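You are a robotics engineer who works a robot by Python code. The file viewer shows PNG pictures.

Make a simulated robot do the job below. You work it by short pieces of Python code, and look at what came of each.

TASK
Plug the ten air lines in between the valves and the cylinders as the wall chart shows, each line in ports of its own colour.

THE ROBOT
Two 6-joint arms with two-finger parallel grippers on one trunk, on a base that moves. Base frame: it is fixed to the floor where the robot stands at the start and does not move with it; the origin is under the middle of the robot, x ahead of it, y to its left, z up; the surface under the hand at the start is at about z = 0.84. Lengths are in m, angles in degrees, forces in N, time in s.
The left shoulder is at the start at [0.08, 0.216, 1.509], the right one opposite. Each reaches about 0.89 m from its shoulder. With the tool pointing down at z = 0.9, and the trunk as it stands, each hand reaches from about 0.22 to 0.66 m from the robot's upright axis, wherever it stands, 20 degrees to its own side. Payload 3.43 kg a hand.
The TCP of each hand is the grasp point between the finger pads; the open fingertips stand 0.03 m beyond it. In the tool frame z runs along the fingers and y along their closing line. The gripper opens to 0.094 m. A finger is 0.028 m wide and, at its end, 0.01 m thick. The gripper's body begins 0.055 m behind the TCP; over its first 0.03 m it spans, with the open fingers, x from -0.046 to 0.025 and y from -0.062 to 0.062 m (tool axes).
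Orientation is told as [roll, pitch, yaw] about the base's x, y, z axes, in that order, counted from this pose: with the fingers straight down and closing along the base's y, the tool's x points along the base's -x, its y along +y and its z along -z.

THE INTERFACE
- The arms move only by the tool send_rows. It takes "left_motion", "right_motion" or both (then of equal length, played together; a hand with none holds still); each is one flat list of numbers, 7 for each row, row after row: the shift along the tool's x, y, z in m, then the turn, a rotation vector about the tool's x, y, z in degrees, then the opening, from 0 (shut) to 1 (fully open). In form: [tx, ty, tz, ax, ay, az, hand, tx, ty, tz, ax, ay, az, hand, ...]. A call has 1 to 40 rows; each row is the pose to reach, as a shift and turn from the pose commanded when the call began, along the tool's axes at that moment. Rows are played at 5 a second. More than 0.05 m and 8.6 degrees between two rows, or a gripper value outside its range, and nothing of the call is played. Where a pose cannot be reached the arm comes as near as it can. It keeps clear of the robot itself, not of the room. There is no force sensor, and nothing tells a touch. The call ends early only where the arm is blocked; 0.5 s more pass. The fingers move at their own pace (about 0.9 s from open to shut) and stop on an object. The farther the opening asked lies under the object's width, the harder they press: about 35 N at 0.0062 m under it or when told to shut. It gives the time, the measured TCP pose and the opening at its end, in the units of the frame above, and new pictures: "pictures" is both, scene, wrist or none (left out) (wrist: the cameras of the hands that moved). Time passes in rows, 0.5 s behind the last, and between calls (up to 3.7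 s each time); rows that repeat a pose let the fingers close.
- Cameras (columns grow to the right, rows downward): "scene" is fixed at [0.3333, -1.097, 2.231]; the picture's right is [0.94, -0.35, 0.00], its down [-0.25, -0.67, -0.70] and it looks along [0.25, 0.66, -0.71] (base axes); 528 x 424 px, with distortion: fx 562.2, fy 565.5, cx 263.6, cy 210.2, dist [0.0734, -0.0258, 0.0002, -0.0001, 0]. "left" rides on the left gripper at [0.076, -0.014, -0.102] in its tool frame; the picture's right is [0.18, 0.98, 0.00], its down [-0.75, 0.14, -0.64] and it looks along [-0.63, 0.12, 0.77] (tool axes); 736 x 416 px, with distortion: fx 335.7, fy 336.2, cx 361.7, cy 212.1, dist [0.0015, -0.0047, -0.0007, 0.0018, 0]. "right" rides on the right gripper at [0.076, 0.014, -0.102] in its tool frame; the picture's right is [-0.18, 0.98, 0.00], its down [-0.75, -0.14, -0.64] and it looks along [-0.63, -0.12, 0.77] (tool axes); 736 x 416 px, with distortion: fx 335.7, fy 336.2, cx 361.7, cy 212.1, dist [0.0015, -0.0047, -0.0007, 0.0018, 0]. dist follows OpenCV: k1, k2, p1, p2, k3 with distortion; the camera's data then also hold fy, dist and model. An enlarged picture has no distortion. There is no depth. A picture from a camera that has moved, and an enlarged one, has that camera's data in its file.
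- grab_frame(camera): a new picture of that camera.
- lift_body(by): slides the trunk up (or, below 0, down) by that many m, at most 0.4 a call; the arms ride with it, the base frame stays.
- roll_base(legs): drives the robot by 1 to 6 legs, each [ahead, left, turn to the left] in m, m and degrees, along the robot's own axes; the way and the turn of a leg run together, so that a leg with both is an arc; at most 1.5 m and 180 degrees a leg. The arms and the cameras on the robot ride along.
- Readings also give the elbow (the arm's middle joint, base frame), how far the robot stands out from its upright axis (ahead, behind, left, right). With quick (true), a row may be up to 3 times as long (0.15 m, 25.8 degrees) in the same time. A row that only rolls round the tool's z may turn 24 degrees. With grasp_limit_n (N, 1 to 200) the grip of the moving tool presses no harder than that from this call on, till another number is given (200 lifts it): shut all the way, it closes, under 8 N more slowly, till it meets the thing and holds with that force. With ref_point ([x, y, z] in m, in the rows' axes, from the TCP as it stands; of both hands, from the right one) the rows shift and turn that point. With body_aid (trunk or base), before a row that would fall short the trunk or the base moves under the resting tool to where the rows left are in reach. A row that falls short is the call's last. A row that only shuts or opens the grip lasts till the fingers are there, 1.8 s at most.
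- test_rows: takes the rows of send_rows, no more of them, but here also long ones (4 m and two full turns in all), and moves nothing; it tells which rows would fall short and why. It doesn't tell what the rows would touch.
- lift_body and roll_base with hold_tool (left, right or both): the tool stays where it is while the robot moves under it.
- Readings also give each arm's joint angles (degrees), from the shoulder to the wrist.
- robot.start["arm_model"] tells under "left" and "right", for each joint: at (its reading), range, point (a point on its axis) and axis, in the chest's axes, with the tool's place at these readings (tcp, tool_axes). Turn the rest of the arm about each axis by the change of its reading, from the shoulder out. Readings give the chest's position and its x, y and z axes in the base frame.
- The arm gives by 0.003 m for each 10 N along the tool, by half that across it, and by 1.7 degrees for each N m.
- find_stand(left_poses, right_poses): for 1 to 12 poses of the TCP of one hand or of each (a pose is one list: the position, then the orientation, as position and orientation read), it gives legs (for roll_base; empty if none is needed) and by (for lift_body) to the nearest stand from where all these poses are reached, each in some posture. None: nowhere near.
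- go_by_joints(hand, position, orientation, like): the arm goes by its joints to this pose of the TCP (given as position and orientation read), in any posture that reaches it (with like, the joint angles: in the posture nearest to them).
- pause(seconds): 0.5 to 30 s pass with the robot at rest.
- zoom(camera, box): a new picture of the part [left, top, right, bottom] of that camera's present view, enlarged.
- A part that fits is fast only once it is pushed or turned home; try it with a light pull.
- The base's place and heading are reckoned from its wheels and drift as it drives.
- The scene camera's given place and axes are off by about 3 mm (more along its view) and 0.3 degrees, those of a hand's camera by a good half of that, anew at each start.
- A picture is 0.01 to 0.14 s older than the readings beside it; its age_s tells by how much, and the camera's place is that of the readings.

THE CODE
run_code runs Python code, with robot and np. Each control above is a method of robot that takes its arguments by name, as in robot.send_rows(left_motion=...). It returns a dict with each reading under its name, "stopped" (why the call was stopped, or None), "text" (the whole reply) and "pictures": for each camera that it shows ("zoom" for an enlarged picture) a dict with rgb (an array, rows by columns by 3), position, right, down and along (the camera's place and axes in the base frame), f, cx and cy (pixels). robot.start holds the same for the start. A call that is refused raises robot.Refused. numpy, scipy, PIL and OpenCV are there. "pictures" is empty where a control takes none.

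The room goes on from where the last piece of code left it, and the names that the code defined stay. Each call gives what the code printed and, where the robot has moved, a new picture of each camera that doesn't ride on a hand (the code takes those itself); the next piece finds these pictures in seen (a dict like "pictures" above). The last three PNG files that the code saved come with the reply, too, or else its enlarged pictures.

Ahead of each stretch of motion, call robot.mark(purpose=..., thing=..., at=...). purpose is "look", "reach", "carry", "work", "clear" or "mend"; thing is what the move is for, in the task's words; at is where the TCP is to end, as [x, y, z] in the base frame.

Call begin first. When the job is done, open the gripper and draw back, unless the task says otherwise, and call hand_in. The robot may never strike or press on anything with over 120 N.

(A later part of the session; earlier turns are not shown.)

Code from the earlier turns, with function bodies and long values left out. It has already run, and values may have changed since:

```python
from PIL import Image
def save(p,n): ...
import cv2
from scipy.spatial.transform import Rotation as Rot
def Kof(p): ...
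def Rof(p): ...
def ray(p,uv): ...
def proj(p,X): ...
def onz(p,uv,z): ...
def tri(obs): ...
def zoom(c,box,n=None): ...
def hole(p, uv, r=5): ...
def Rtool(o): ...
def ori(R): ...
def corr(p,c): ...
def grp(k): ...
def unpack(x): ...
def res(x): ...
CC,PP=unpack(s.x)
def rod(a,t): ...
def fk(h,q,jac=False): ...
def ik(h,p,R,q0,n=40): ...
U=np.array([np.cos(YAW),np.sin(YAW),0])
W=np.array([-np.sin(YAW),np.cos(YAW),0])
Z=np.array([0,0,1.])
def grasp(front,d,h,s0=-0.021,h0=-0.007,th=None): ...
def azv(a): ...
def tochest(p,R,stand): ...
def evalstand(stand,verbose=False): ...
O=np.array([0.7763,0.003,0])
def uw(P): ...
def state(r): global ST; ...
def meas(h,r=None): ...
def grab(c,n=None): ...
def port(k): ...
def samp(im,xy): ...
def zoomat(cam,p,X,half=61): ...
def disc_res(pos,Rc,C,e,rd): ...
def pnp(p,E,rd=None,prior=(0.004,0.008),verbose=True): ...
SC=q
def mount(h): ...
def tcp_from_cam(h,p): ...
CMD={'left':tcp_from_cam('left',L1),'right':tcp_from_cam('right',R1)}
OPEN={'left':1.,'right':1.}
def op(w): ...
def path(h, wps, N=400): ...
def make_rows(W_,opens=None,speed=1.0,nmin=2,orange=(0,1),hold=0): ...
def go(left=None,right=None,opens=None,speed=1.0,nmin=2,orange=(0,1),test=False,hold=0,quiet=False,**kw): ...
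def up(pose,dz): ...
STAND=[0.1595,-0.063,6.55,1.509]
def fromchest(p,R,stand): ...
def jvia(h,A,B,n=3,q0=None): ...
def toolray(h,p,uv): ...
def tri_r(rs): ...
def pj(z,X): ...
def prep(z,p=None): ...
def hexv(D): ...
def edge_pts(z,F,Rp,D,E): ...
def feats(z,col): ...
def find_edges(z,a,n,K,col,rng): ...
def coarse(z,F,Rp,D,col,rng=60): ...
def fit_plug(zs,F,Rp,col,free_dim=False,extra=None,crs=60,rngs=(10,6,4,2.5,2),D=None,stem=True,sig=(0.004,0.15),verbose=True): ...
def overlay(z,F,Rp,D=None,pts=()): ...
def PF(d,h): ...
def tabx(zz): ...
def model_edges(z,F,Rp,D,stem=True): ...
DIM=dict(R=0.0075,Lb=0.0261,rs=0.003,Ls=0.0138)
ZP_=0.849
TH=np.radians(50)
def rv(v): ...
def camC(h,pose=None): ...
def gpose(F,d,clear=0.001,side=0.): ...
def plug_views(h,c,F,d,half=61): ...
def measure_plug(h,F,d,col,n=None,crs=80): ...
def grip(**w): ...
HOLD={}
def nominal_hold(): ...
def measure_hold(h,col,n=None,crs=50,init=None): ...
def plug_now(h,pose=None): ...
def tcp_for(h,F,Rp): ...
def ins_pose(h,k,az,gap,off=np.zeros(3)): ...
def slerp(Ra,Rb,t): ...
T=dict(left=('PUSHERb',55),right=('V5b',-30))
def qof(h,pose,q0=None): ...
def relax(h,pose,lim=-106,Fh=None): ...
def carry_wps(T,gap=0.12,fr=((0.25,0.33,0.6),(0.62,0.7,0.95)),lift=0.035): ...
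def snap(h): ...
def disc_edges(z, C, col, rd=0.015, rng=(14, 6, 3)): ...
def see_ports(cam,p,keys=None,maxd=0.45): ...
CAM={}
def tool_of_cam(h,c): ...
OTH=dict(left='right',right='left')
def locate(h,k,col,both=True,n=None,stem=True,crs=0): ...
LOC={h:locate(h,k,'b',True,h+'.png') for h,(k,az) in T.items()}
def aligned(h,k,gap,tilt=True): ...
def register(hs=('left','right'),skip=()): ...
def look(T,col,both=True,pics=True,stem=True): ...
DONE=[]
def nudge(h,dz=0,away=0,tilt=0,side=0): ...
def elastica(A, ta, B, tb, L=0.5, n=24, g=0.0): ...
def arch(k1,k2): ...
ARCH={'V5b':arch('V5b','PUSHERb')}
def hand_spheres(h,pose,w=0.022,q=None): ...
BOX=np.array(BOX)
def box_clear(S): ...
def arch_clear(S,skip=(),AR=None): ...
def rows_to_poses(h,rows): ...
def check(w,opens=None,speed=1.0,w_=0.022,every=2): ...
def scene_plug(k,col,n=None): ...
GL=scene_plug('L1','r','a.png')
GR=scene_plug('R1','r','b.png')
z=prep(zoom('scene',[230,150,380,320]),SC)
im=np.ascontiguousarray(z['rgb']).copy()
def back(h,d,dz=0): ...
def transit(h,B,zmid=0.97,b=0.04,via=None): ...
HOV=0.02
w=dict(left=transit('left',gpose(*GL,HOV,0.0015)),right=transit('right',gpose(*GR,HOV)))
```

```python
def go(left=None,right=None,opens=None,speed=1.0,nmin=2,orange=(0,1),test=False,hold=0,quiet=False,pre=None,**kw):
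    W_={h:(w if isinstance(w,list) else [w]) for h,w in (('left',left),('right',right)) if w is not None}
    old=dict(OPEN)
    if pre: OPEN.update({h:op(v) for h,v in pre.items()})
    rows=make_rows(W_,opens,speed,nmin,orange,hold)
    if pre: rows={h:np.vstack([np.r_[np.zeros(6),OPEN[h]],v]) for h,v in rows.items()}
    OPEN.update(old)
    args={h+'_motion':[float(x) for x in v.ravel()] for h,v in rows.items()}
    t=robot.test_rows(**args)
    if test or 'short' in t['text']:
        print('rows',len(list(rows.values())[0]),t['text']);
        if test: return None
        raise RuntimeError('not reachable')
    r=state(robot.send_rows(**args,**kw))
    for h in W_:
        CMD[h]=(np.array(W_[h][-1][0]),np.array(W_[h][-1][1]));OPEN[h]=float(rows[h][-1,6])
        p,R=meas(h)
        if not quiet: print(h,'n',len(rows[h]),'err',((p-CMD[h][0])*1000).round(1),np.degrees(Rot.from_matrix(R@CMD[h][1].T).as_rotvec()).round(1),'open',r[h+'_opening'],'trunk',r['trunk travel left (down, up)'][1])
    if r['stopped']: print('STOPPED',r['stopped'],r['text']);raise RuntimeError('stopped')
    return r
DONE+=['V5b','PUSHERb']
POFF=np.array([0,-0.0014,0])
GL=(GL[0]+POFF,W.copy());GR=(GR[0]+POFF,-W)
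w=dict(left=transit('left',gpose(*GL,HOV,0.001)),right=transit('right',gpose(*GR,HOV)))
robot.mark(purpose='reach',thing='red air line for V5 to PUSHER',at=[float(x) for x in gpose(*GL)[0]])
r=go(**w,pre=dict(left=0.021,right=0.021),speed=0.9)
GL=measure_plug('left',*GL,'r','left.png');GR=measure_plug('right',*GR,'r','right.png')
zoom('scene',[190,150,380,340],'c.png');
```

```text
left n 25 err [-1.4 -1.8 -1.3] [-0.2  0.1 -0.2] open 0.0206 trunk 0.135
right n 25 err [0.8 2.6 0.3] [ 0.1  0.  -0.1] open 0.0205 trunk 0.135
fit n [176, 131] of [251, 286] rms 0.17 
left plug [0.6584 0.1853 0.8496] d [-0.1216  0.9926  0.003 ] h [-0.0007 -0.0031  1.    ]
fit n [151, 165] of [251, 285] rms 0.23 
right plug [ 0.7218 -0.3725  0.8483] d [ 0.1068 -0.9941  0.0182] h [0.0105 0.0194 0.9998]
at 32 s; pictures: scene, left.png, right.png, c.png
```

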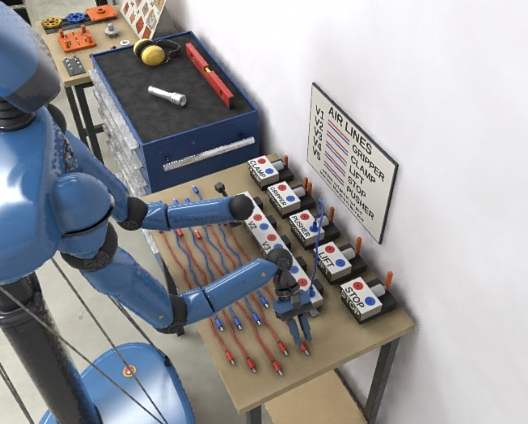

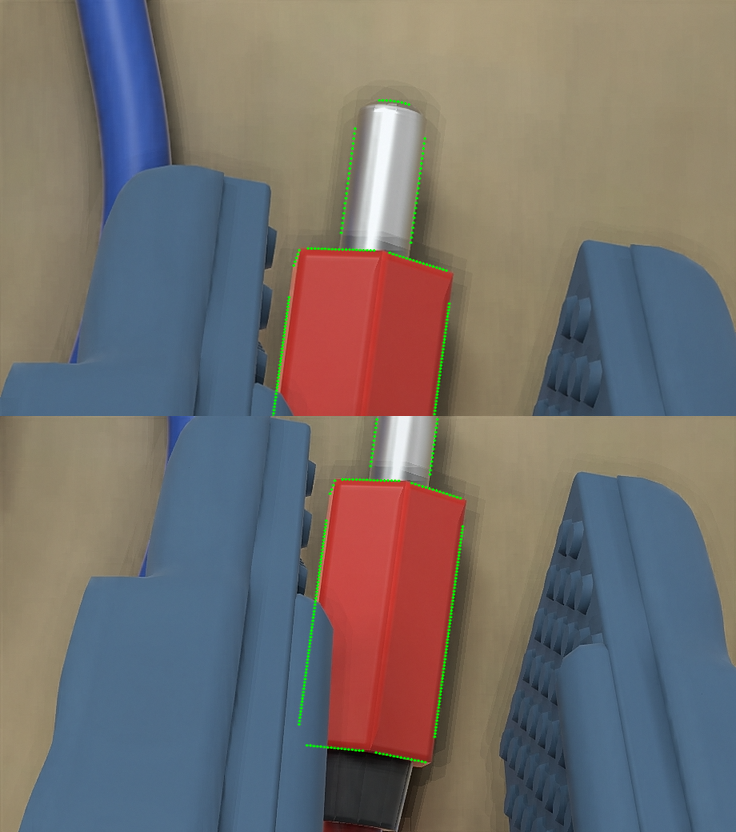

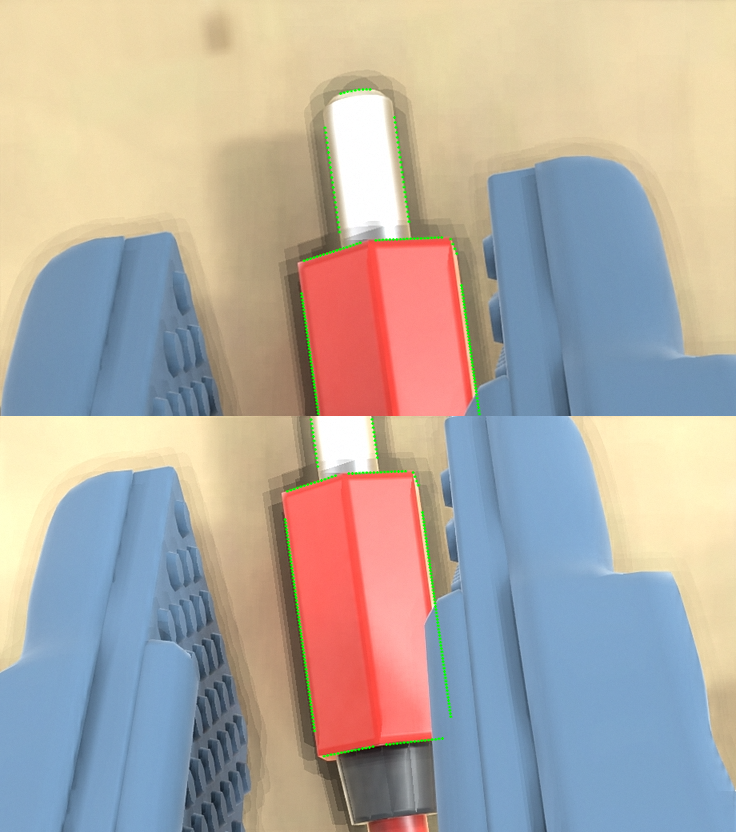

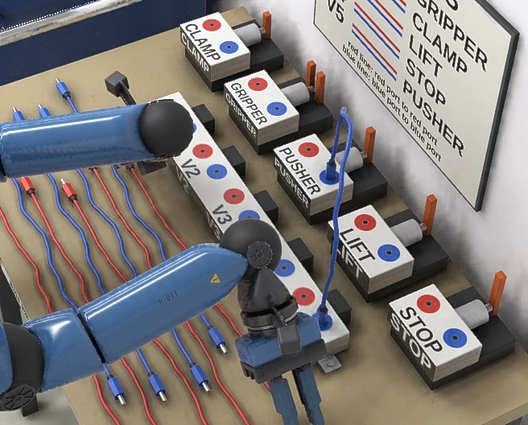

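```python
def pick(GL,GR,col,sl=0.,sr=0.,sl0=None,sr0=None):
    w=dict(left=[gpose(*GL,0.0075,sl if sl0 is None else sl0),gpose(*GL,0.001,sl)],right=[gpose(*GR,0.0075,sr if sr0 is None else sr0),gpose(*GR,0.0007,sr)])
    rows=make_rows(w,None,1.0,4)
    rows={h:np.vstack([v,v[-1],np.r_[v[-1,:6],0]]) for h,v in rows.items()}
    args={h+'_motion':[float(x) for x in v.ravel()] for h,v in rows.items()}
    t=robot.test_rows(**args);assert 'short' not in t['text'],t['text']
    r=state(robot.send_rows(**args))
    for h in w:
        CMD[h]=w[h][-1];OPEN[h]=0.;print(h,'open',r[h+'_opening'],'err',((meas(h)[0]-CMD[h][0])*1000).round(1),r['stopped'])
        measure_hold(h,col,h+'.png',init=nominal_hold());snap(h)
pick(GL,GR,'r',0.002,0)
def rel(du=0,dw=0,dz=0): return du*U+dw*W+dz*Z
def carry(T,gap=0.004,vias=None,lift=0.035,top=0.05):
    # vias: per hand, list of (plug position, share of the turn)
    out={};A={h:plug_now(h) for h in T};mid=0.5*(A['left'][0]+A['right'][0])
    for h,(k,az) in T.items():
        Fa,Ra=A[h];Fb=port(k)+Z*(0.014+gap)-IOFF[h];Rb=PF(-Z,azv(az));inw=(mid-Fa)/np.linalg.norm(mid-Fa)
        P1=relax(h,tcp_for(h,Fa+lift*Z+0.006*inw,Ra),-110,HOLD[h][0]);PB=tcp_for(h,Fb+top*Z,Rb);qa=qof(h,P1)[0];qb=qof(h,PB,qa)[0];w=[P1]
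        for (u,w_,z),b in vias[h]:
            F=O+rel(u,w_,z);R=fromchest(*fk(h,qa+(qb-qa)*b),STAND)[1]
            w.append(relax(h,(F-R@HOLD[h][0],R),-106,HOLD[h][0]))
        out[h]=w+[tcp_for(h,Fb+0.022*Z,Rb),tcp_for(h,Fb,Rb)]
    return out
def check(w,opens=None,speed=1.0,w_=0.022,every=2,held=False):
    rows=make_rows({h:(v if isinstance(v,list) else [v]) for h,v in w.items()},opens,speed);P={h:rows_to_poses(h,rows[h]) for h in rows};n=len(list(P.values())[0]);q={h:None for h in P};out=[]
    for i in range(n):
        S={};line='%2d'%i;PL={}
        for h in P:
            S[h],q[h],m=hand_spheres(h,P[h][i],0.0135 if held else w_,q[h])
            if held:
                F,Rp=PL[h]=plug_now(h,P[h][i]);S[h]=np.vstack([S[h],np.r_[F+0.011*Rp[:,0],0.003],np.r_[F-0.007*Rp[:,0],0.008],np.r_[F-0.02*Rp[:,0],0.008]])
            a=arch_clear(S[h]);line+=' | %s m%3d box %3d arch %3d %s'%(h[0],m,box_clear(S[h])*1e3,min(a[0],.999)*1e3,a[1])
        if len(S)==2: line+=' | hands %d'%((np.linalg.norm(S['left'][:,None,:3]-S['right'][None,:,:3],axis=2)-S['left'][:,3:4]-S['right'][:,3]).min()*1e3)
        if held and len(S)==2:
            (Fa,Ra),(Fb,Rb)=PL['left'],PL['right'];A=Fa-0.034*Ra[:,0];B=Fb-0.034*Rb[:,0];C=elastica(A,-Ra[:,0],B,-Rb[:,0]);a=arch_clear(np.c_[C,np.full(len(C),0.003)])
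            line+=' | span %d hose %d %s'%(np.linalg.norm(A-B)*1e3,a[0]*1e3,a[1])
        if i%every==0 or i==n-1: print(line)
IOFF=dict(left=np.array([0,-.0005,.0008]),right=np.array([.0005,.003,0]))
T=dict(left=('PUSHERr',55),right=('V5r',-20))
w=carry(T,vias=dict(left=[((-0.04,0.17,0.945),0.35),((0.07,0.09,0.985),0.75)],right=[((-0.09,-0.29,0.935),0.35),((-0.06,-0.2,0.955),0.75)]))
check(w,held=True,speed=0.9)
```

```text
left open 0.0136 err [-2.5 -0.5 -1.3] None
fit n [153, 103] of [278, 314] rms 0.22 
left held: offset s,h,side mm [-0.2  -0.34  0.66] theta 50.32 yaw 1.2 roll 0.91 tip [0.0176 0.001  0.0496]
right open 0.0137 err [-1.   2.3  1.4] None
fit n [151, 129] of [279, 314] rms 0.24 
right held: offset s,h,side mm [-0.33 -0.63  0.25] theta 51.7 yaw 1.17 roll -2.0 tip [0.0175 0.0005 0.0495]
 0 | l m  5 box  16 arch 177 V5b | r m 16 box  13 arch  44 V5b | hands 135 | span 487 hose 93 V5b
 2 | l m  4 box  36 arch 186 V5b | r m 12 box  41 arch  44 V5b | hands 132 | span 475 hose 90 V5b
 4 | l m  4 box  44 arch 199 V5b | r m 10 box  60 arch  51 V5b | hands 147 | span 458 hose 86 V5b
 6 | l m  6 box  49 arch 208 V5b | r m  9 box  73 arch  65 V5b | hands 183 | span 434 hose 80 V5b
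 8 | l m  8 box  56 arch 213 V5b | r m 11 box  70 arch  78 V5b | hands 228 | span 408 hose 76 V5b
10 | l m  9 box  67 arch 211 V5b | r m 12 box  69 arch  76 V5b | hands 262 | span 380 hose 71 V5b
12 | l m 10 box  80 arch 185 V5b | r m 15 box  67 arch  64 V5b | hands 283 | span 345 hose 68 V5b
14 | l m 14 box  70 arch 148 V5b | r m 20 box  67 arch  56 V5b | hands 277 | span 313 hose 64 V5b
16 | l m 20 box  65 arch 117 V5b | r m 26 box  66 arch  51 V5b | hands 267 | span 292 hose 62 V5b
18 | l m 29 box  62 arch  87 V5b | r m 29 box  60 arch  37 V5b | hands 254 | span 274 hose 49 V5b
20 | l m 40 box  48 arch  62 V5b | r m 35 box  48 arch  21 V5b | hands 233 | span 256 hose 31 V5b
22 | l m 46 box  31 arch  50 V5b | r m 40 box  31 arch  15 V5b | hands 222 | span 247 hose 20 V5b
24 | l m 50 box   3 arch  49 V5b | r m 44 box   4 arch  15 V5b | hands 221 | span 246 hose 21 V5b
at 34 s; pictures: scene, left.png, right.png
```

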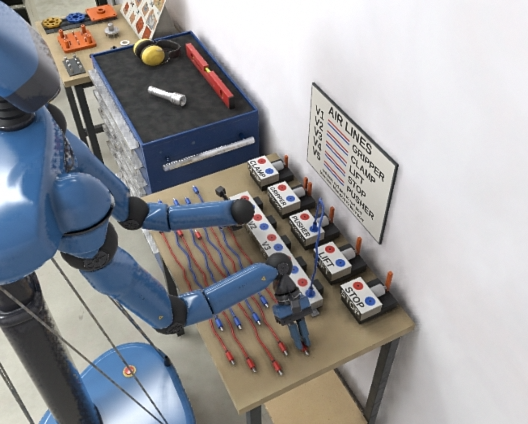

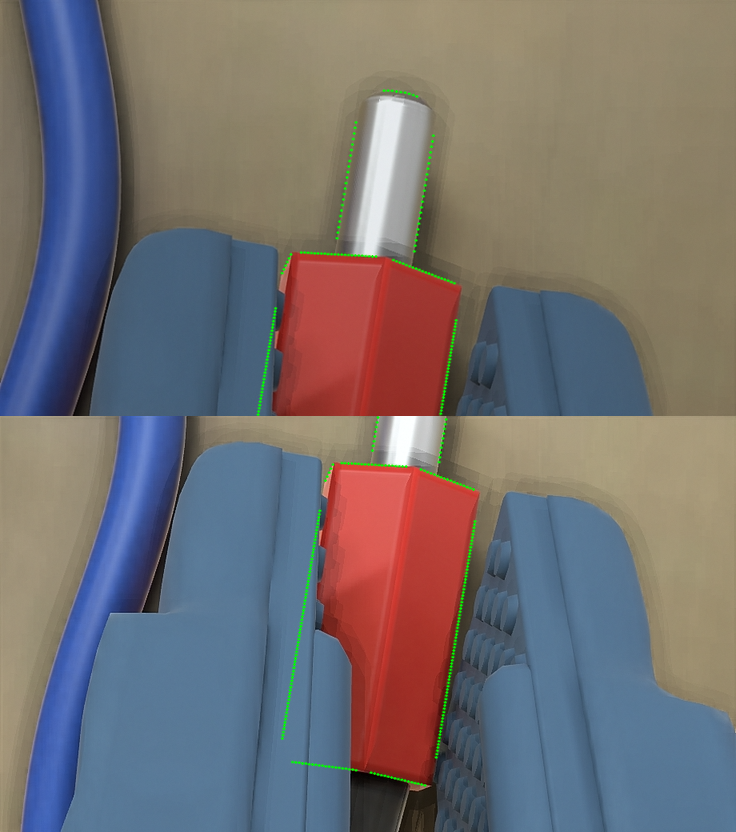

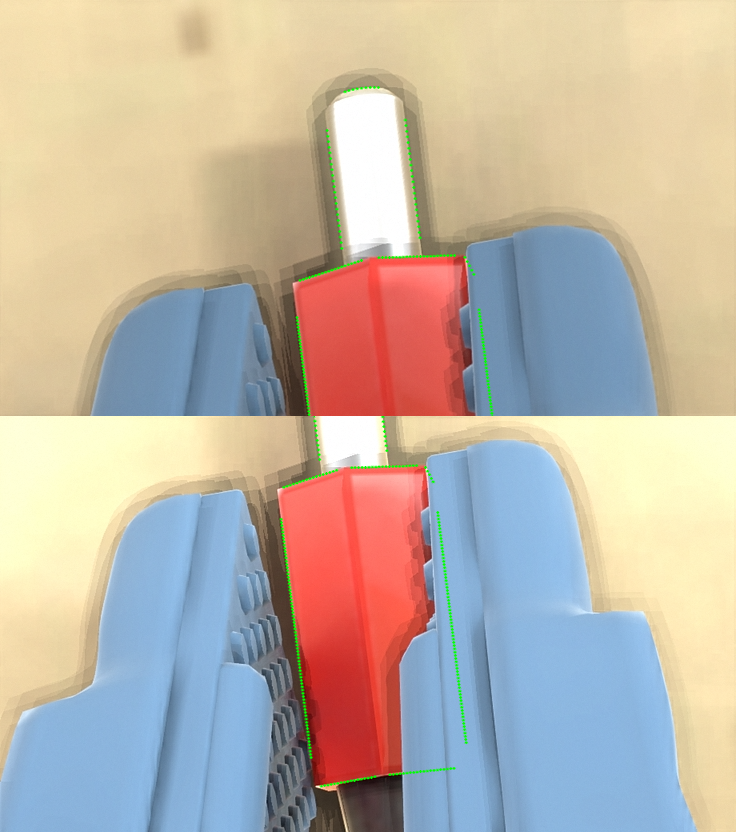

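```python
def measure_hold(h,col,n=None,crs=50,init=None):
    c=camC(h,(np.zeros(3),np.eye(3)));F,Rp=init or HOLD.get(h) or nominal_hold()
    zs=plug_views(h,c,F,Rp[:,0])
    ex=lambda F,R:np.r_[F[1]/1e-3,R[1,0]/0.03,R[1,1]/0.02,(np.arctan2(R[0,0],R[2,0])-TH)/0.003]
    F,Rp,_=fit_plug(zs,F,Rp,col,None,ex,crs=crs,rngs=(14,10,6,4,2.5,2))
    if n: Image.fromarray(overlay(zs[0],F,Rp)).save(n)
    HOLD[h]=(F,Rp);F0,R0_=nominal_hold()
    print(h,'held: offset s,h,side mm',((F-F0)@R0_*1000).round(2),'theta',np.degrees(np.arctan2(Rp[0,0],Rp[2,0])).round(2),'yaw',np.degrees(Rp[1,0]).round(2),'roll',np.degrees(Rp[1,1]).round(2))
    return F,Rp
def snap(h): pass
def locate(h,k,col,both=True,n=None,stem=True,crs=0):
    pose=tool_of_cam(h,CAM[h]);F,Rp=plug_now(h,pose);zs=plug_views(h,CAM[h],F,Rp[:,0]);R=pose[1];Q0=Rp.copy()
    if both:
        o=OTH[h];uv=proj(CAM[o],F)[0]
        if 0<uv[0]<736 and 0<uv[1]<416 and (F-CAM[o]['position'])@CAM[o]['along']>0.05: zs.append(prep(zoomat(o,CAM[o],F-0.006*Rp[:,0],61 if 130<uv[0]<600 else 85),CAM[o]))
    ex=lambda F,Q:np.r_[R[:,1]@Q[:,0]/0.03,R[:,1]@Q[:,1]/0.02,Q[:,0]@Q0[:,1]/0.006]
    F1,R1_,_=fit_plug(zs[:2],F,Rp,col,None,ex,crs=crs,rngs=(12,8,5,3,2),stem=stem,verbose=False)
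    F,Rp=F1,R1_
    if len(zs)>2: F,Rp,_=fit_plug(zs,F1,R1_,col,None,ex,crs=0,rngs=(8,5,3,2),stem=stem)
    tip=F+0.014*Rp[:,0];e=tip-port(k);a=Rp[:,1]*[1,1,0];a/=np.linalg.norm(a);s=np.cross(Z,a);e1=F1+0.014*R1_[:,0]-port(k)
    print(h,k,'tip-port mm: toward hand %.2f (own cam %.2f) side %.2f up %.2f'%(e@a*1e3,e1@a*1e3,e@s*1e3,e[2]*1e3),'tilt toward hand %.1f side %.1f'%(np.degrees(Rp[:,0]@a),np.degrees(Rp[:,0]@s)))
    if n:
        ims=[overlay(z,F,Rp,pts=[port(k)]) for z in zs[1:]];Image.fromarray(np.vstack(ims)).save(n)
    return F,Rp,pose
for h in T: measure_hold(h,'r',crs=0)
w=carry(T,vias=dict(left=[((-0.04,0.17,0.945),0.35),((0.07,0.09,0.985),0.75)],right=[((-0.09,-0.29,0.935),0.35),((-0.06,-0.2,0.955),0.75)]))
robot.mark(purpose='carry',thing='red air line from V5 to PUSHER',at=[float(x) for x in w['left'][-1][0]])
r=go(**w,speed=0.9)
OFF={h:IOFF[h].copy() for h in T}
look(T,'r')
zoom('scene',[190,150,380,340],'c.png');
```

```text
fit n [150, 107] of [278, 315] rms 0.24 
left held: offset s,h,side mm [-0.25 -0.21  0.65] theta 50.06 yaw 1.25 roll 0.76
fit n [150, 120] of [279, 316] rms 0.27 
right held: offset s,h,side mm [-0.56 -0.34  0.27] theta 50.11 yaw 1.03 roll -1.32
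left n 25 err [-1.5 -0.  -0.4] [-0.1  0.3  0.1] open 0.0135 trunk 0.135
right n 25 err [-1.5  1.3 -0.4] [-0.  -0.1 -0. ] open 0.0137 trunk 0.135
left discs {'V5r': 156, 'GRIPPERb': 73, 'PUSHERr': 148, 'LIFTr': 160, 'LIFTb': 160, 'STOPr': 160} off mm [-0.73  0.02  0.46]
right discs {'V3r': 92, 'V3b': 64, 'V4r': 159, 'V4b': 157, 'V5r': 147} off mm [ 0.28  2.83 -0.4 ]
fit n [141, 122, 143] of [278, 316, 185] rms 0.39 
left PUSHERr tip-port mm: toward hand 1.86 (own cam 1.21) side 0.42 up 3.76 tilt toward hand 0.4 side 0.1
   hold s,h,side [-0.48  0.53  0.64] theta 50.2
fit n [143, 127, 94] of [279, 318, 194] rms 0.48 
right V5r tip-port mm: toward hand -0.15 (own cam -0.27) side 0.19 up 3.83 tilt toward hand -1.1 side 0.6
   hold s,h,side [-0.67 -0.37  0.14] theta 49.3
at 39 s; pictures: scene, left.png, right.png, c.png
```

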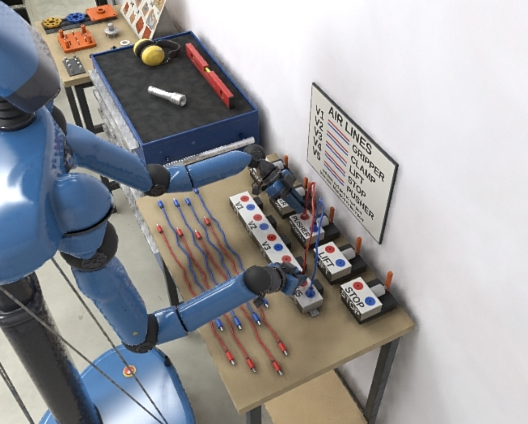

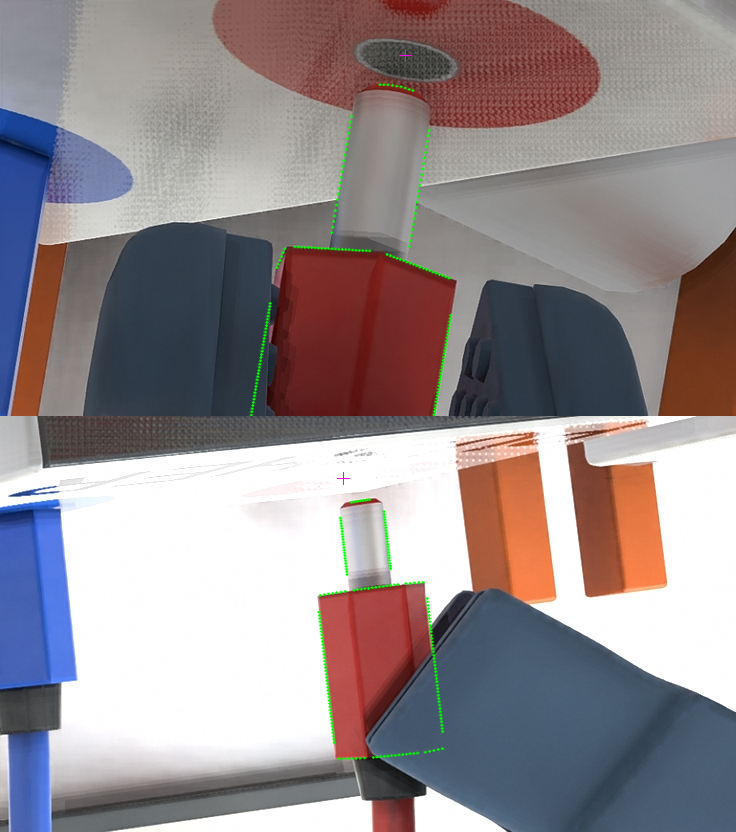

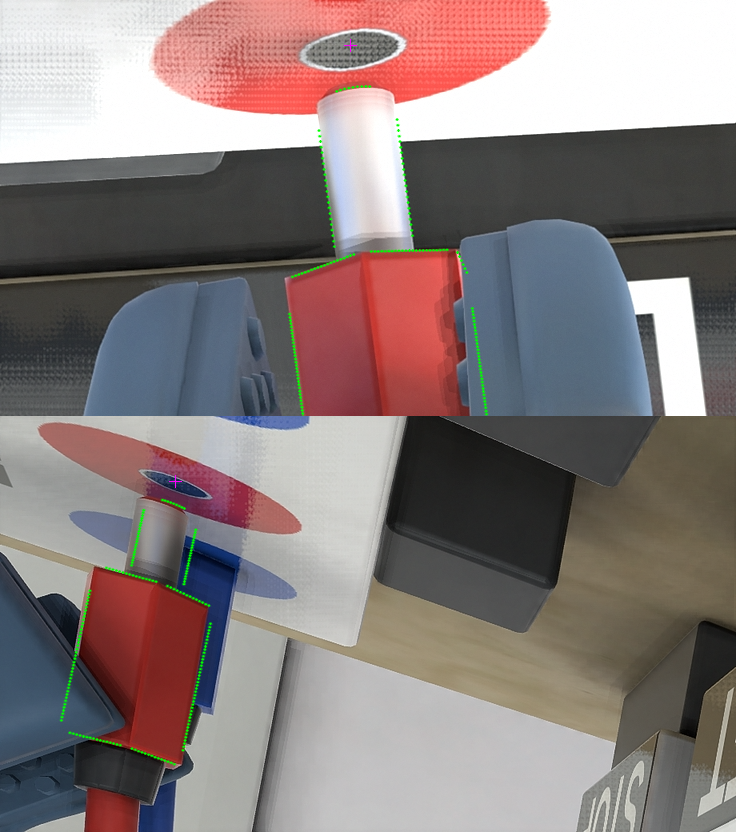

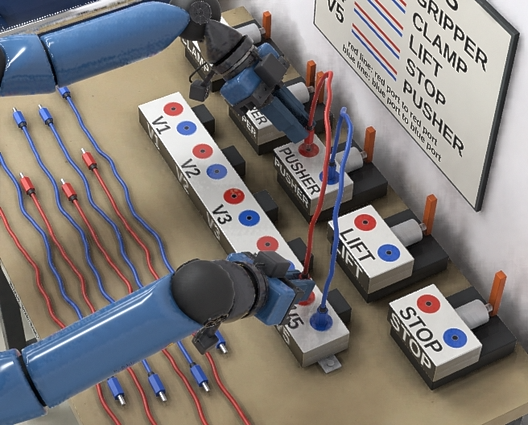

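```python
def edge_score(z,F,Rp,col,stem=True):
    a,n,K=edge_pts(z,F,Rp,DIM,model_edges(z,F,Rp,DIM,stem));f,im=feats(z,col);H,Wd=f.shape
    ok=(a.min(1)>3)&(a[:,0]<Wd-3)&(a[:,1]<H-3)
    g=samp(f,a-2*n)-samp(f,a+2*n);g2=np.linalg.norm(np.stack([samp(im[...,c],a-2*n)-samp(im[...,c],a+2*n) for c in range(3)],1),axis=1)
    return np.sum(np.where(K=='hex',np.clip(g,-20,60),0.5*np.clip(g2,0,60))*ok)
def locate(h,k,col,both=True,n=None,stem=True,crs=0):
    pose=tool_of_cam(h,CAM[h]);F,Rp=plug_now(h,pose);zs=plug_views(h,CAM[h],F,Rp[:,0]);R=pose[1];Q0=Rp.copy()
    if both:
        o=OTH[h];uv=proj(CAM[o],F)[0]
        if CAMOK[o] and 0<uv[0]<736 and 0<uv[1]<416 and (F-CAM[o]['position'])@CAM[o]['along']>0.05: zs.append(prep(zoomat(o,CAM[o],F-0.006*Rp[:,0],61 if 130<uv[0]<600 else 85),CAM[o]))
    ex=lambda F,Q:np.r_[R[:,1]@Q[:,0]/0.03,R[:,1]@Q[:,1]/0.02,Q[:,0]@Q0[:,1]/0.006]
    F1,R1_,_=fit_plug(zs[:2],F,Rp,col,None,ex,crs=crs,rngs=(12,8,5,3,2),stem=stem,verbose=False)
    F,Rp=F1,R1_
    if len(zs)>2:
        v=F1-CAM[h]['position'];v/=np.linalg.norm(v);ts=np.arange(-0.003,0.00301,0.0002)
        sc=[max(edge_score(zs[2],F1+t*v+dz*Z,R1_,col,stem) for dz in (-4e-4,0,4e-4)) for t in ts];t=ts[int(np.argmax(sc))];Fs=F1+t*v
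        print('   side view: depth shift %.1f mm, score %d (at 0: %d)'%(t*1e3,max(sc),sc[15]))
        if max(sc)>1200:
            ex2=lambda F,Q:np.r_[ex(F,Q),(F-Fs)@v/1e-4]
            F,Rp,_=fit_plug(zs+[zs[2]],Fs,R1_,col,None,ex2,crs=0,rngs=(5,3,2),stem=stem,verbose=False)
    tip=F+0.014*Rp[:,0];e=tip-port(k);a=Rp[:,1]*[1,1,0];a/=np.linalg.norm(a);s=np.cross(Z,a);e1=F1+0.014*R1_[:,0]-port(k)
    print(h,k,'tip-port mm: toward hand %.2f (own cam %.2f) side %.2f up %.2f'%(e@a*1e3,e1@a*1e3,e@s*1e3,e[2]*1e3),'tilt toward hand %.1f side %.1f'%(np.degrees(Rp[:,0]@a),np.degrees(Rp[:,0]@s)))
    if n:
        ims=[overlay(z,F,Rp,pts=[port(k)]) for z in zs[1:]];Image.fromarray(np.vstack(ims)).save(n)
    return F,Rp,pose
CAMOK=dict(left=True,right=True)
look(T,'r')
```

```text
left discs {'V5r': 156, 'GRIPPERb': 76, 'PUSHERr': 148, 'LIFTr': 160, 'LIFTb': 160} off mm [-0.75  0.03  0.45]
right discs {'V3r': 154, 'V3b': 132, 'V4r': 160, 'V4b': 157, 'V5r': 147} off mm [ 0.26  2.84 -0.4 ]
   side view: depth shift -0.6 mm, score 6807 (at 0: 2929)
left PUSHERr tip-port mm: toward hand 1.86 (own cam 1.31) side 0.43 up 3.76 tilt toward hand 0.4 side 0.1
   hold s,h,side [-0.48  0.52  0.65] theta 50.2
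   side view: depth shift -0.6 mm, score 5933 (at 0: 3737)
right V5r tip-port mm: toward hand -0.24 (own cam -0.72) side 0.20 up 3.87 tilt toward hand -1.3 side 0.7
   hold s,h,side [-0.71 -0.41  0.14] theta 49.0
at 39 s; pictures: left.png, right.png
```

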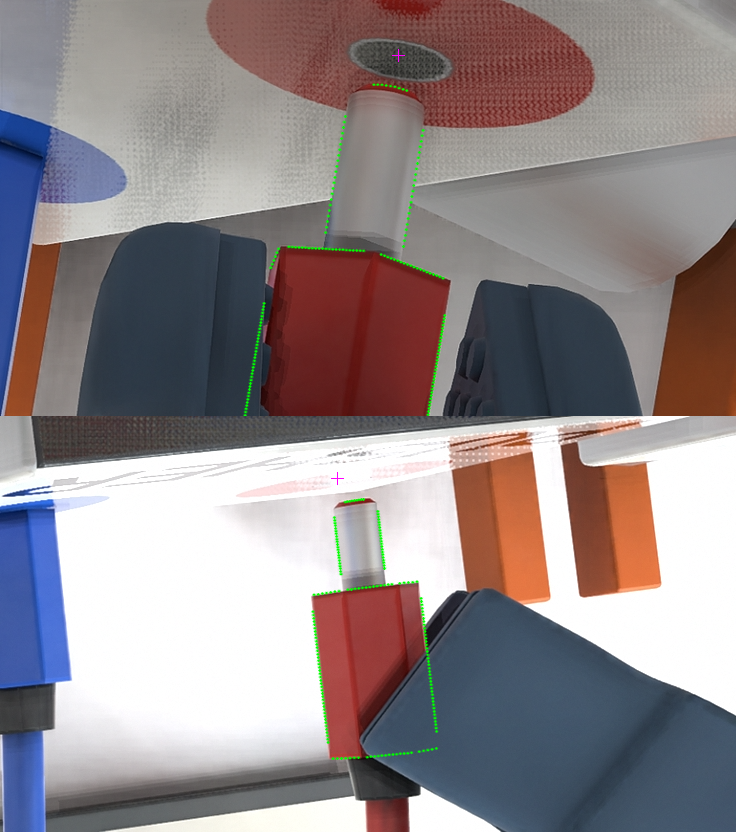

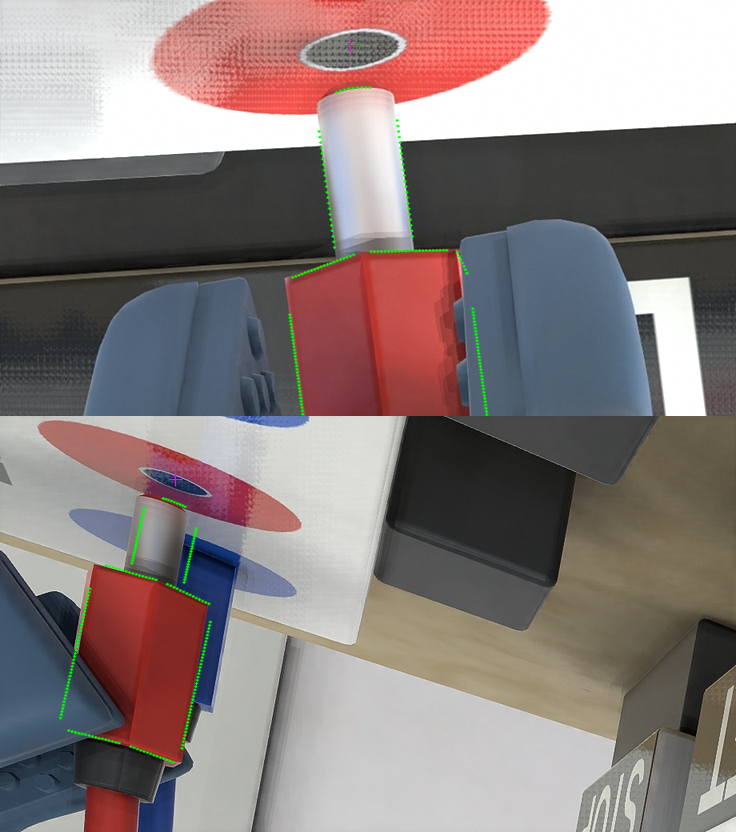

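```python
h='right';F,Rp,pose=LOC[h];zo=prep(zoomat('left',CAM['left'],F-0.006*Rp[:,0],85),CAM['left'])
v=F-CAM[h]['position'];v/=np.linalg.norm(v);ts=np.arange(-0.003,0.00301,0.0002);ths=np.arange(-6,6.1,1)
sc=np.array([[max(edge_score(zo,F+t*v+dz*Z,rod(Rp[:,2],np.radians(a))@Rp,'r') for dz in (-4e-4,0,4e-4)) for t in ts] for a in ths])
print((sc[:,5:26]/100).astype(int));i,j=np.unravel_index(sc.argmax(),sc.shape);print(ths[i],ts[j])
im=overlay(zo,F+ts[j]*v,rod(Rp[:,2],np.radians(ths[i]))@Rp)
Image.fromarray(np.hstack([im[30:400,20:300],np.asarray(zo['rgb'])[30:400,20:300]])).resize((1120,740),Image.LANCZOS).save('a.png')
```

```text
[[17 17 17 18 19 18 18 19 22 25 29 31 32 32 31 31 31 31 31 30 30]
 [17 18 19 20 20 20 20 22 25 28 32 35 36 35 33 33 33 33 33 32 32]
 [18 19 20 21 23 23 23 25 29 33 38 40 39 38 36 37 36 35 34 33 30]
 [18 20 22 24 26 27 27 29 33 39 44 44 43 41 40 39 38 35 33 30 27]
 [19 21 24 28 30 31 31 33 40 47 49 49 46 45 42 38 35 32 31 29 26]
 [22 24 27 31 34 34 35 42 49 53 54 53 50 44 38 34 33 32 31 28 24]
 [26 27 29 31 34 40 46 52 56 58 58 53 45 37 34 34 34 32 29 25 20]
 [29 29 30 31 36 45 57 63 64 60 54 44 38 36 35 35 33 30 26 20 16]
 [31 30 30 34 39 52 72 72 63 51 45 40 37 36 35 34 31 26 20 15 14]
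 [32 32 34 38 49 65 73 68 54 47 42 38 36 36 34 31 27 20 15 14 14]
 [33 36 41 49 59 64 61 58 54 48 40 36 34 33 30 26 21 17 15 14 14]
 [38 44 50 53 54 52 52 52 52 46 38 32 30 28 25 22 19 16 15 14 14]
 [45 46 46 47 47 47 47 47 45 42 35 29 25 24 22 20 18 16 16 15 14]]
3.0 -0.0007999999999999991
at 39 s; pictures: a.png
```

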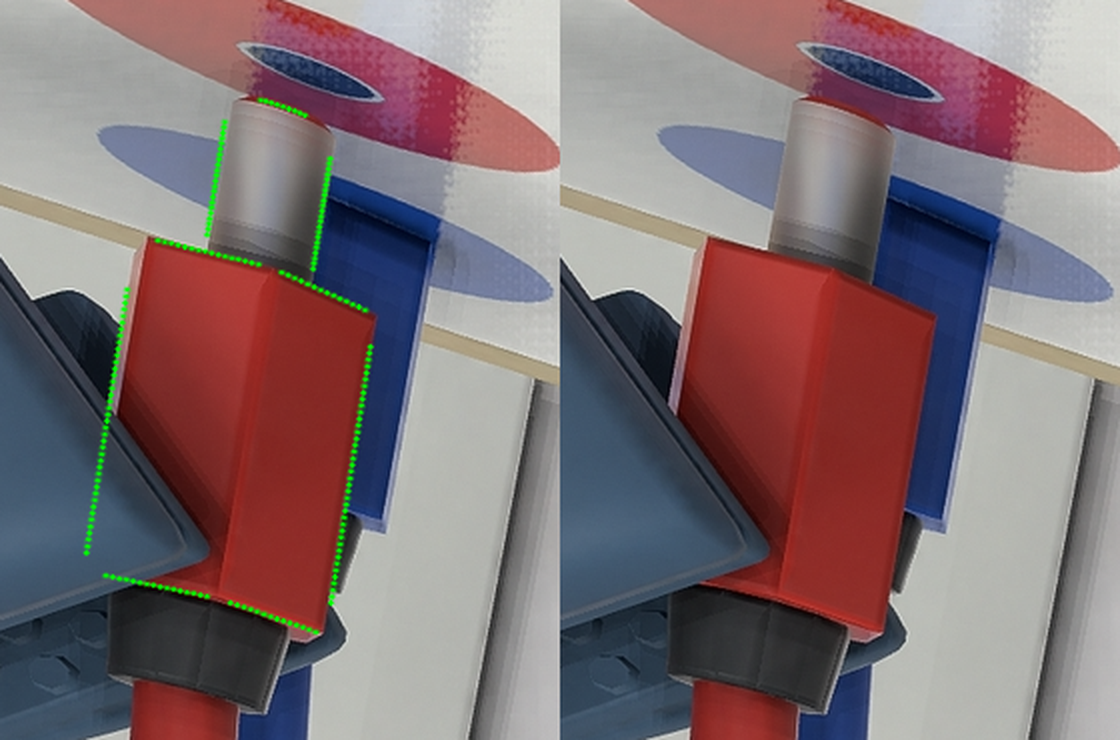

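```python
def locate(h,k,col,both=True,n=None,stem=True,crs=0):
    pose=tool_of_cam(h,CAM[h]);F,Rp=plug_now(h,pose);zs=plug_views(h,CAM[h],F,Rp[:,0]);R=pose[1];Q0=Rp.copy()
    if both:
        o=OTH[h];uv=proj(CAM[o],F)[0]
        if CAMOK[o] and 0<uv[0]<736 and 0<uv[1]<416 and (F-CAM[o]['position'])@CAM[o]['along']>0.05: zs.append(prep(zoomat(o,CAM[o],F-0.006*Rp[:,0],61 if 130<uv[0]<600 else 85),CAM[o]))
    ex=lambda F,Q:np.r_[R[:,1]@Q[:,0]/0.03,R[:,1]@Q[:,1]/0.02,Q[:,0]@Q0[:,1]/0.03]
    F1,R1_,_=fit_plug(zs[:2],F,Rp,col,None,ex,crs=crs,rngs=(12,8,5,3,2),stem=stem,verbose=False)
    F,Rp=F1,R1_
    if len(zs)>2:
        v=F1-CAM[h]['position'];v/=np.linalg.norm(v);ts=np.arange(-0.003,0.00301,0.0003);ths=np.arange(-4,4.1,1)
        sc=np.array([[max(edge_score(zs[2],F1+t*v+dz*Z,rod(R1_[:,2],np.radians(a))@R1_,col,stem) for dz in (-3e-4,3e-4)) for t in ts] for a in ths])
        i,j=np.unravel_index(sc.argmax(),sc.shape);Fs=F1+ts[j]*v;Rs=rod(R1_[:,2],np.radians(ths[i]))@R1_
        print('   side view: depth shift %.1f mm, tilt %d, score %d'%(ts[j]*1e3,ths[i],sc.max()))
        if sc.max()>1200:
            ex2=lambda F,Q:np.r_[ex(F,Q),(F-Fs)@v/1e-4,Q[:,0]@Rs[:,1]/0.004]
            F,Rp,_=fit_plug(zs+[zs[2]],Fs,Rs,col,None,ex2,crs=0,rngs=(4,3,2),stem=stem,verbose=False)
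    tip=F+0.014*Rp[:,0];e=tip-port(k);a=Rp[:,1]*[1,1,0];a/=np.linalg.norm(a);s=np.cross(Z,a);e1=F1+0.014*R1_[:,0]-port(k)
    print(h,k,'tip-port mm: toward hand %.2f (own cam %.2f) side %.2f up %.2f'%(e@a*1e3,e1@a*1e3,e@s*1e3,e[2]*1e3),'tilt toward hand %.1f side %.1f'%(np.degrees(Rp[:,0]@a),np.degrees(Rp[:,0]@s)))
    if n:
        ims=[overlay(z,F,Rp,pts=[port(k)]) for z in zs[1:]];Image.fromarray(np.vstack(ims)).save(n)
    return F,Rp,pose
def measure_hold(h,col,n=None,crs=50,init=None):
    c=camC(h,(np.zeros(3),np.eye(3)));F,Rp=init or HOLD.get(h) or nominal_hold()
    zs=plug_views(h,c,F,Rp[:,0])
    ex=lambda F,R:np.r_[F[1]/1e-3,R[1,0]/0.03,R[1,1]/0.02,(np.arctan2(R[0,0],R[2,0])-TH)/0.015]
    F,Rp,_=fit_plug(zs,F,Rp,col,None,ex,crs=crs,rngs=(14,10,6,4,2.5,2))
    if n: Image.fromarray(overlay(zs[0],F,Rp)).save(n)
    HOLD[h]=(F,Rp);F0,R0_=nominal_hold()
    print(h,'held: offset s,h,side mm',((F-F0)@R0_*1000).round(2),'theta',np.degrees(np.arctan2(Rp[0,0],Rp[2,0])).round(2),'yaw',np.degrees(Rp[1,0]).round(2),'roll',np.degrees(Rp[1,1]).round(2))
    return F,Rp
look(T,'r')
```

```text
left discs {'V5r': 157, 'GRIPPERb': 76, 'PUSHERr': 148, 'LIFTr': 160, 'LIFTb': 160} off mm [-0.76  0.02  0.46]
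right discs {'V3r': 97, 'V3b': 160, 'V4r': 160, 'V4b': 158, 'V5r': 146} off mm [ 0.23  2.79 -0.39]
   side view: depth shift -0.6 mm, tilt 0, score 6670
left PUSHERr tip-port mm: toward hand 1.96 (own cam 1.29) side 0.44 up 3.79 tilt toward hand 0.4 side 0.1
   hold s,h,side [-0.5   0.61  0.64] theta 50.2
   side view: depth shift -1.2 mm, tilt 3, score 7353
right V5r tip-port mm: toward hand 0.97 (own cam -0.67) side 0.07 up 3.81 tilt toward hand 0.8 side 0.3
   hold s,h,side [-0.65  0.26  0.19] theta 51.1
at 39 s; pictures: left.png, right.png
```

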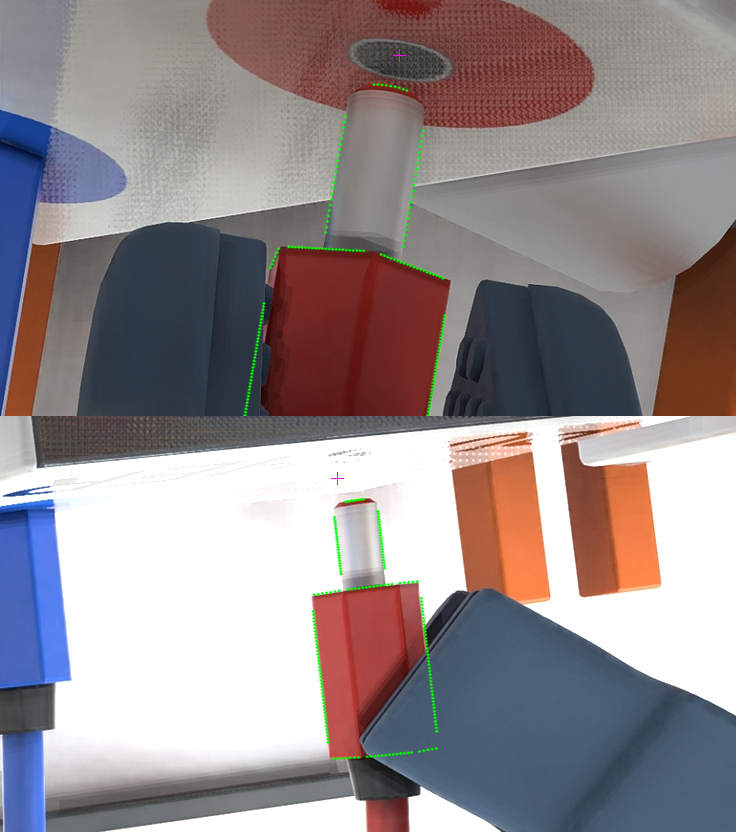

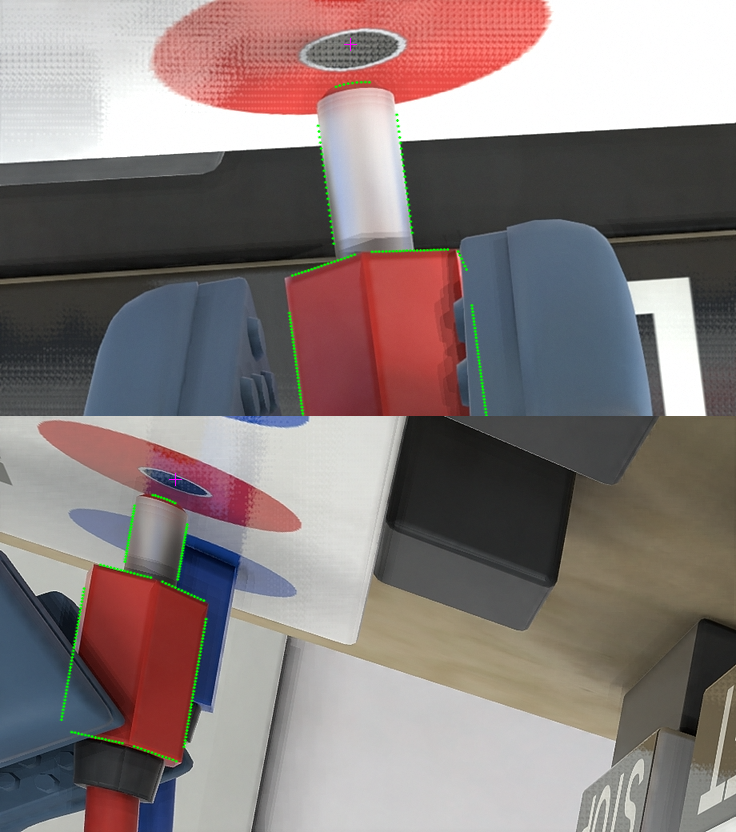

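```python
def feed(T,col):
    global BASE
    BASE={h:aligned(h,k,0.0) for h,(k,az) in T.items()}
    robot.mark(purpose='work',thing='press the %s line home in %s and %s'%('red' if col=='r' else 'blue',T['left'][0][:-1],T['right'][0][:-1]),at=[float(x) for x in up(BASE['left'],-0.014)[0]])
    r=go(**{h:[up(BASE[h],0.002),up(BASE[h],-0.0055)] for h in T},nmin=5)
    look(T,col,stem=False)
feed(T,'r')
```

```text
left n 5 err [-1.3  0.6  0.7] [-0.1  0.  -0.1] open 0.0135 trunk 0.135
right n 5 err [-0.9  0.   1.4] [ 0.  -0.1  0.2] open 0.0137 trunk 0.135
left discs {'V4b': 104, 'V5r': 144, 'GRIPPERb': 71, 'PUSHERr': 148, 'LIFTr': 150, 'LIFTb': 160} off mm [-0.6  -0.08  2.18]
right discs {'V3r': 134, 'V3b': 81, 'V4r': 159, 'V4b': 157, 'V5r': 145} off mm [0.15 2.92 1.32]
   side view: depth shift -0.9 mm, tilt 0, score 4984
left PUSHERr tip-port mm: toward hand 0.50 (own cam -0.44) side -0.37 up -3.66 tilt toward hand 1.1 side -0.3
   hold s,h,side [-0.51  1.15  0.75] theta 51.6
   side view: depth shift -0.6 mm, tilt -1, score 6306
right V5r tip-port mm: toward hand -0.27 (own cam -0.69) side -0.18 up -3.61 tilt toward hand -1.0 side -0.0
   hold s,h,side [-0.74  0.29  0.25] theta 50.3
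at 41 s; pictures: scene, left.png, right.png
```

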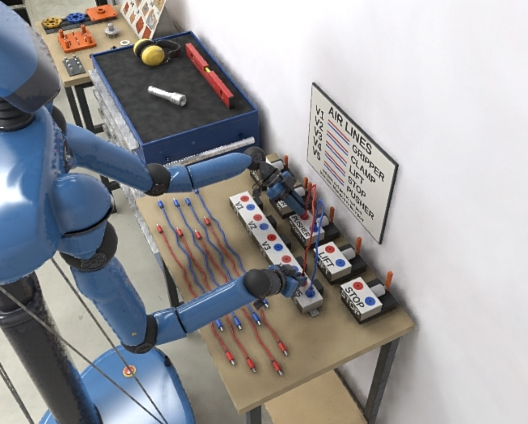

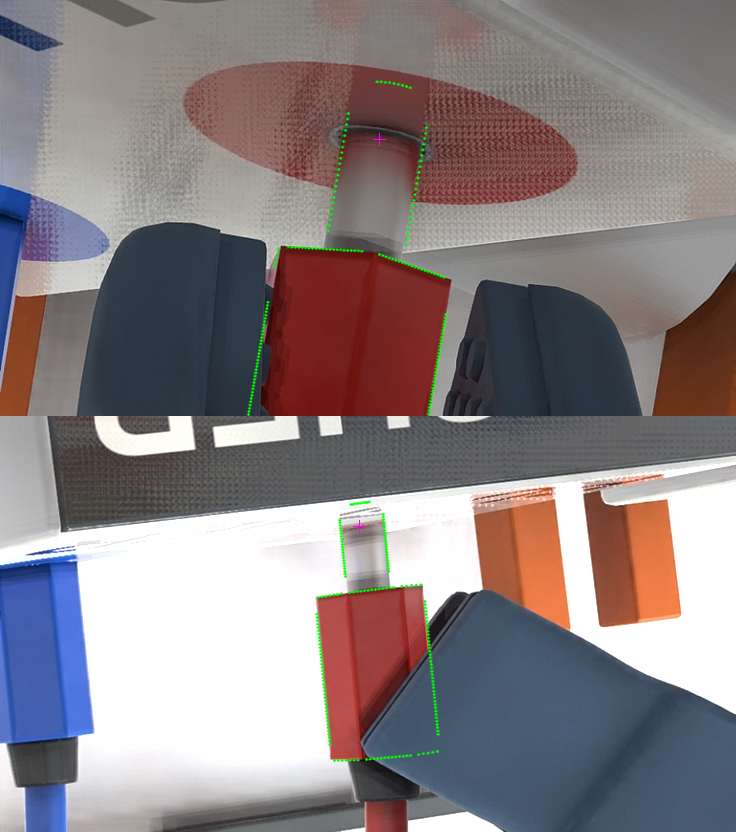

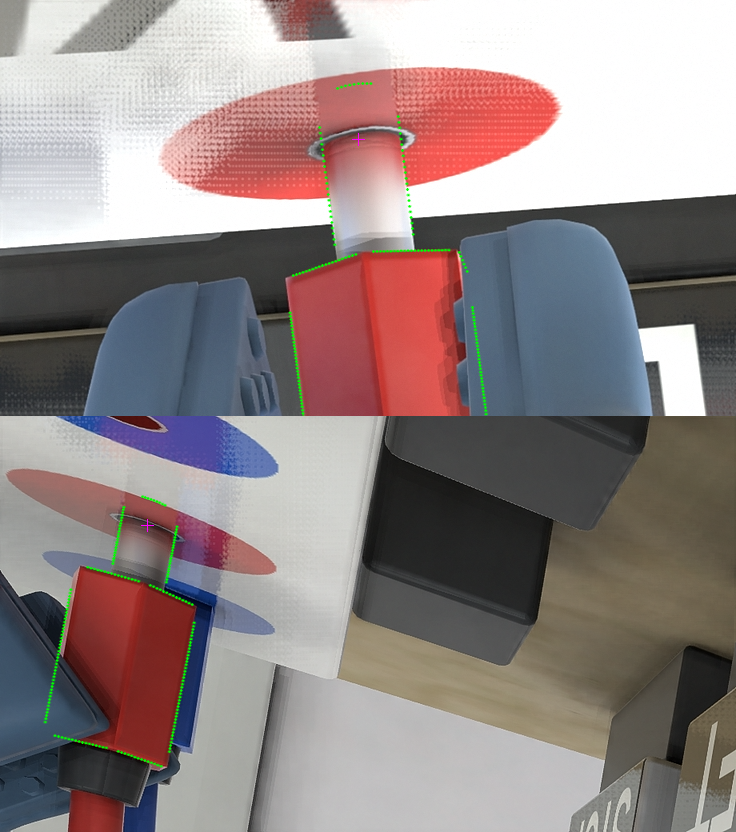

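```python
def shifted(h,pose,dz=0,away=0,tilt=0):
    p,R=pose;F,Rp=plug_now(h,pose);a=Rp[:,1]*[1,1,0];a/=np.linalg.norm(a)
    dR=Rot.from_rotvec(np.radians(tilt)*np.cross(-Z,a)).as_matrix()
    return F+dR@(p-F)+dz*Z-away*a,dR@R
def play(P):
    rows={}
    for h,L in P.items():
        p0,R0=CMD[h];rows[h]=np.array([np.r_[(p-p0)@R0,np.degrees(Rot.from_matrix(R0.T@R).as_rotvec()),OPEN[h]] for p,R in L])
    args={h+'_motion':[float(x) for x in v.ravel()] for h,v in rows.items()}
    t=robot.test_rows(**args);assert 'short' not in t['text'],t['text']
    r=state(robot.send_rows(**args))
    for h in P: CMD[h]=P[h][-1];print(h,'err',((meas(h)[0]-CMD[h][0])*1000).round(1),'open',r[h+'_opening'],r['stopped'])
def press(T,col,depth=0.0198):
    seq=[(-0.010,0.0003,0.2),(-0.014,0.0009,0.5),(-0.0175,0.0015,0.9),(-depth,0.0017,1.0),(-depth,0.0017,1.0),(-0.015,0.0003,0.2),(-0.0119,-0.0003,-0.1)]
    play({h:[shifted(h,BASE[h],*s) for s in seq] for h in T})
    look(T,col,stem=False)
press(T,'r')
```

```text
left err [-0.3 -0.  -2.7] open 0.0135 None
right err [-0.5  1.1 -2.4] open 0.0137 None
left discs {'V4b': 118, 'V5r': 84, 'GRIPPERb': 87, 'LIFTr': 141} off mm [ 16.75  -4.38 -14.33]
right discs {'V3r': 155, 'V3b': 133, 'V4r': 160, 'V4b': 150, 'V5r': 47} off mm [ 0.59  2.75 -1.48]
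   side view: depth shift 0.6 mm, tilt -1, score 21
left PUSHERr tip-port mm: toward hand -19.06 (own cam -19.06) side -7.83 up -25.49 tilt toward hand -0.9 side 1.1
   hold s,h,side [ 0.1  -2.42  1.23] theta 52.8
   side view: depth shift -3.0 mm, tilt -4, score 413
right V5r tip-port mm: toward hand -1.46 (own cam -1.46) side 0.15 up -13.44 tilt toward hand 0.4 side -0.5
   hold s,h,side [-0.31 -1.46 -0.07] theta 51.3
at 43 s; pictures: scene, left.png, right.png
```

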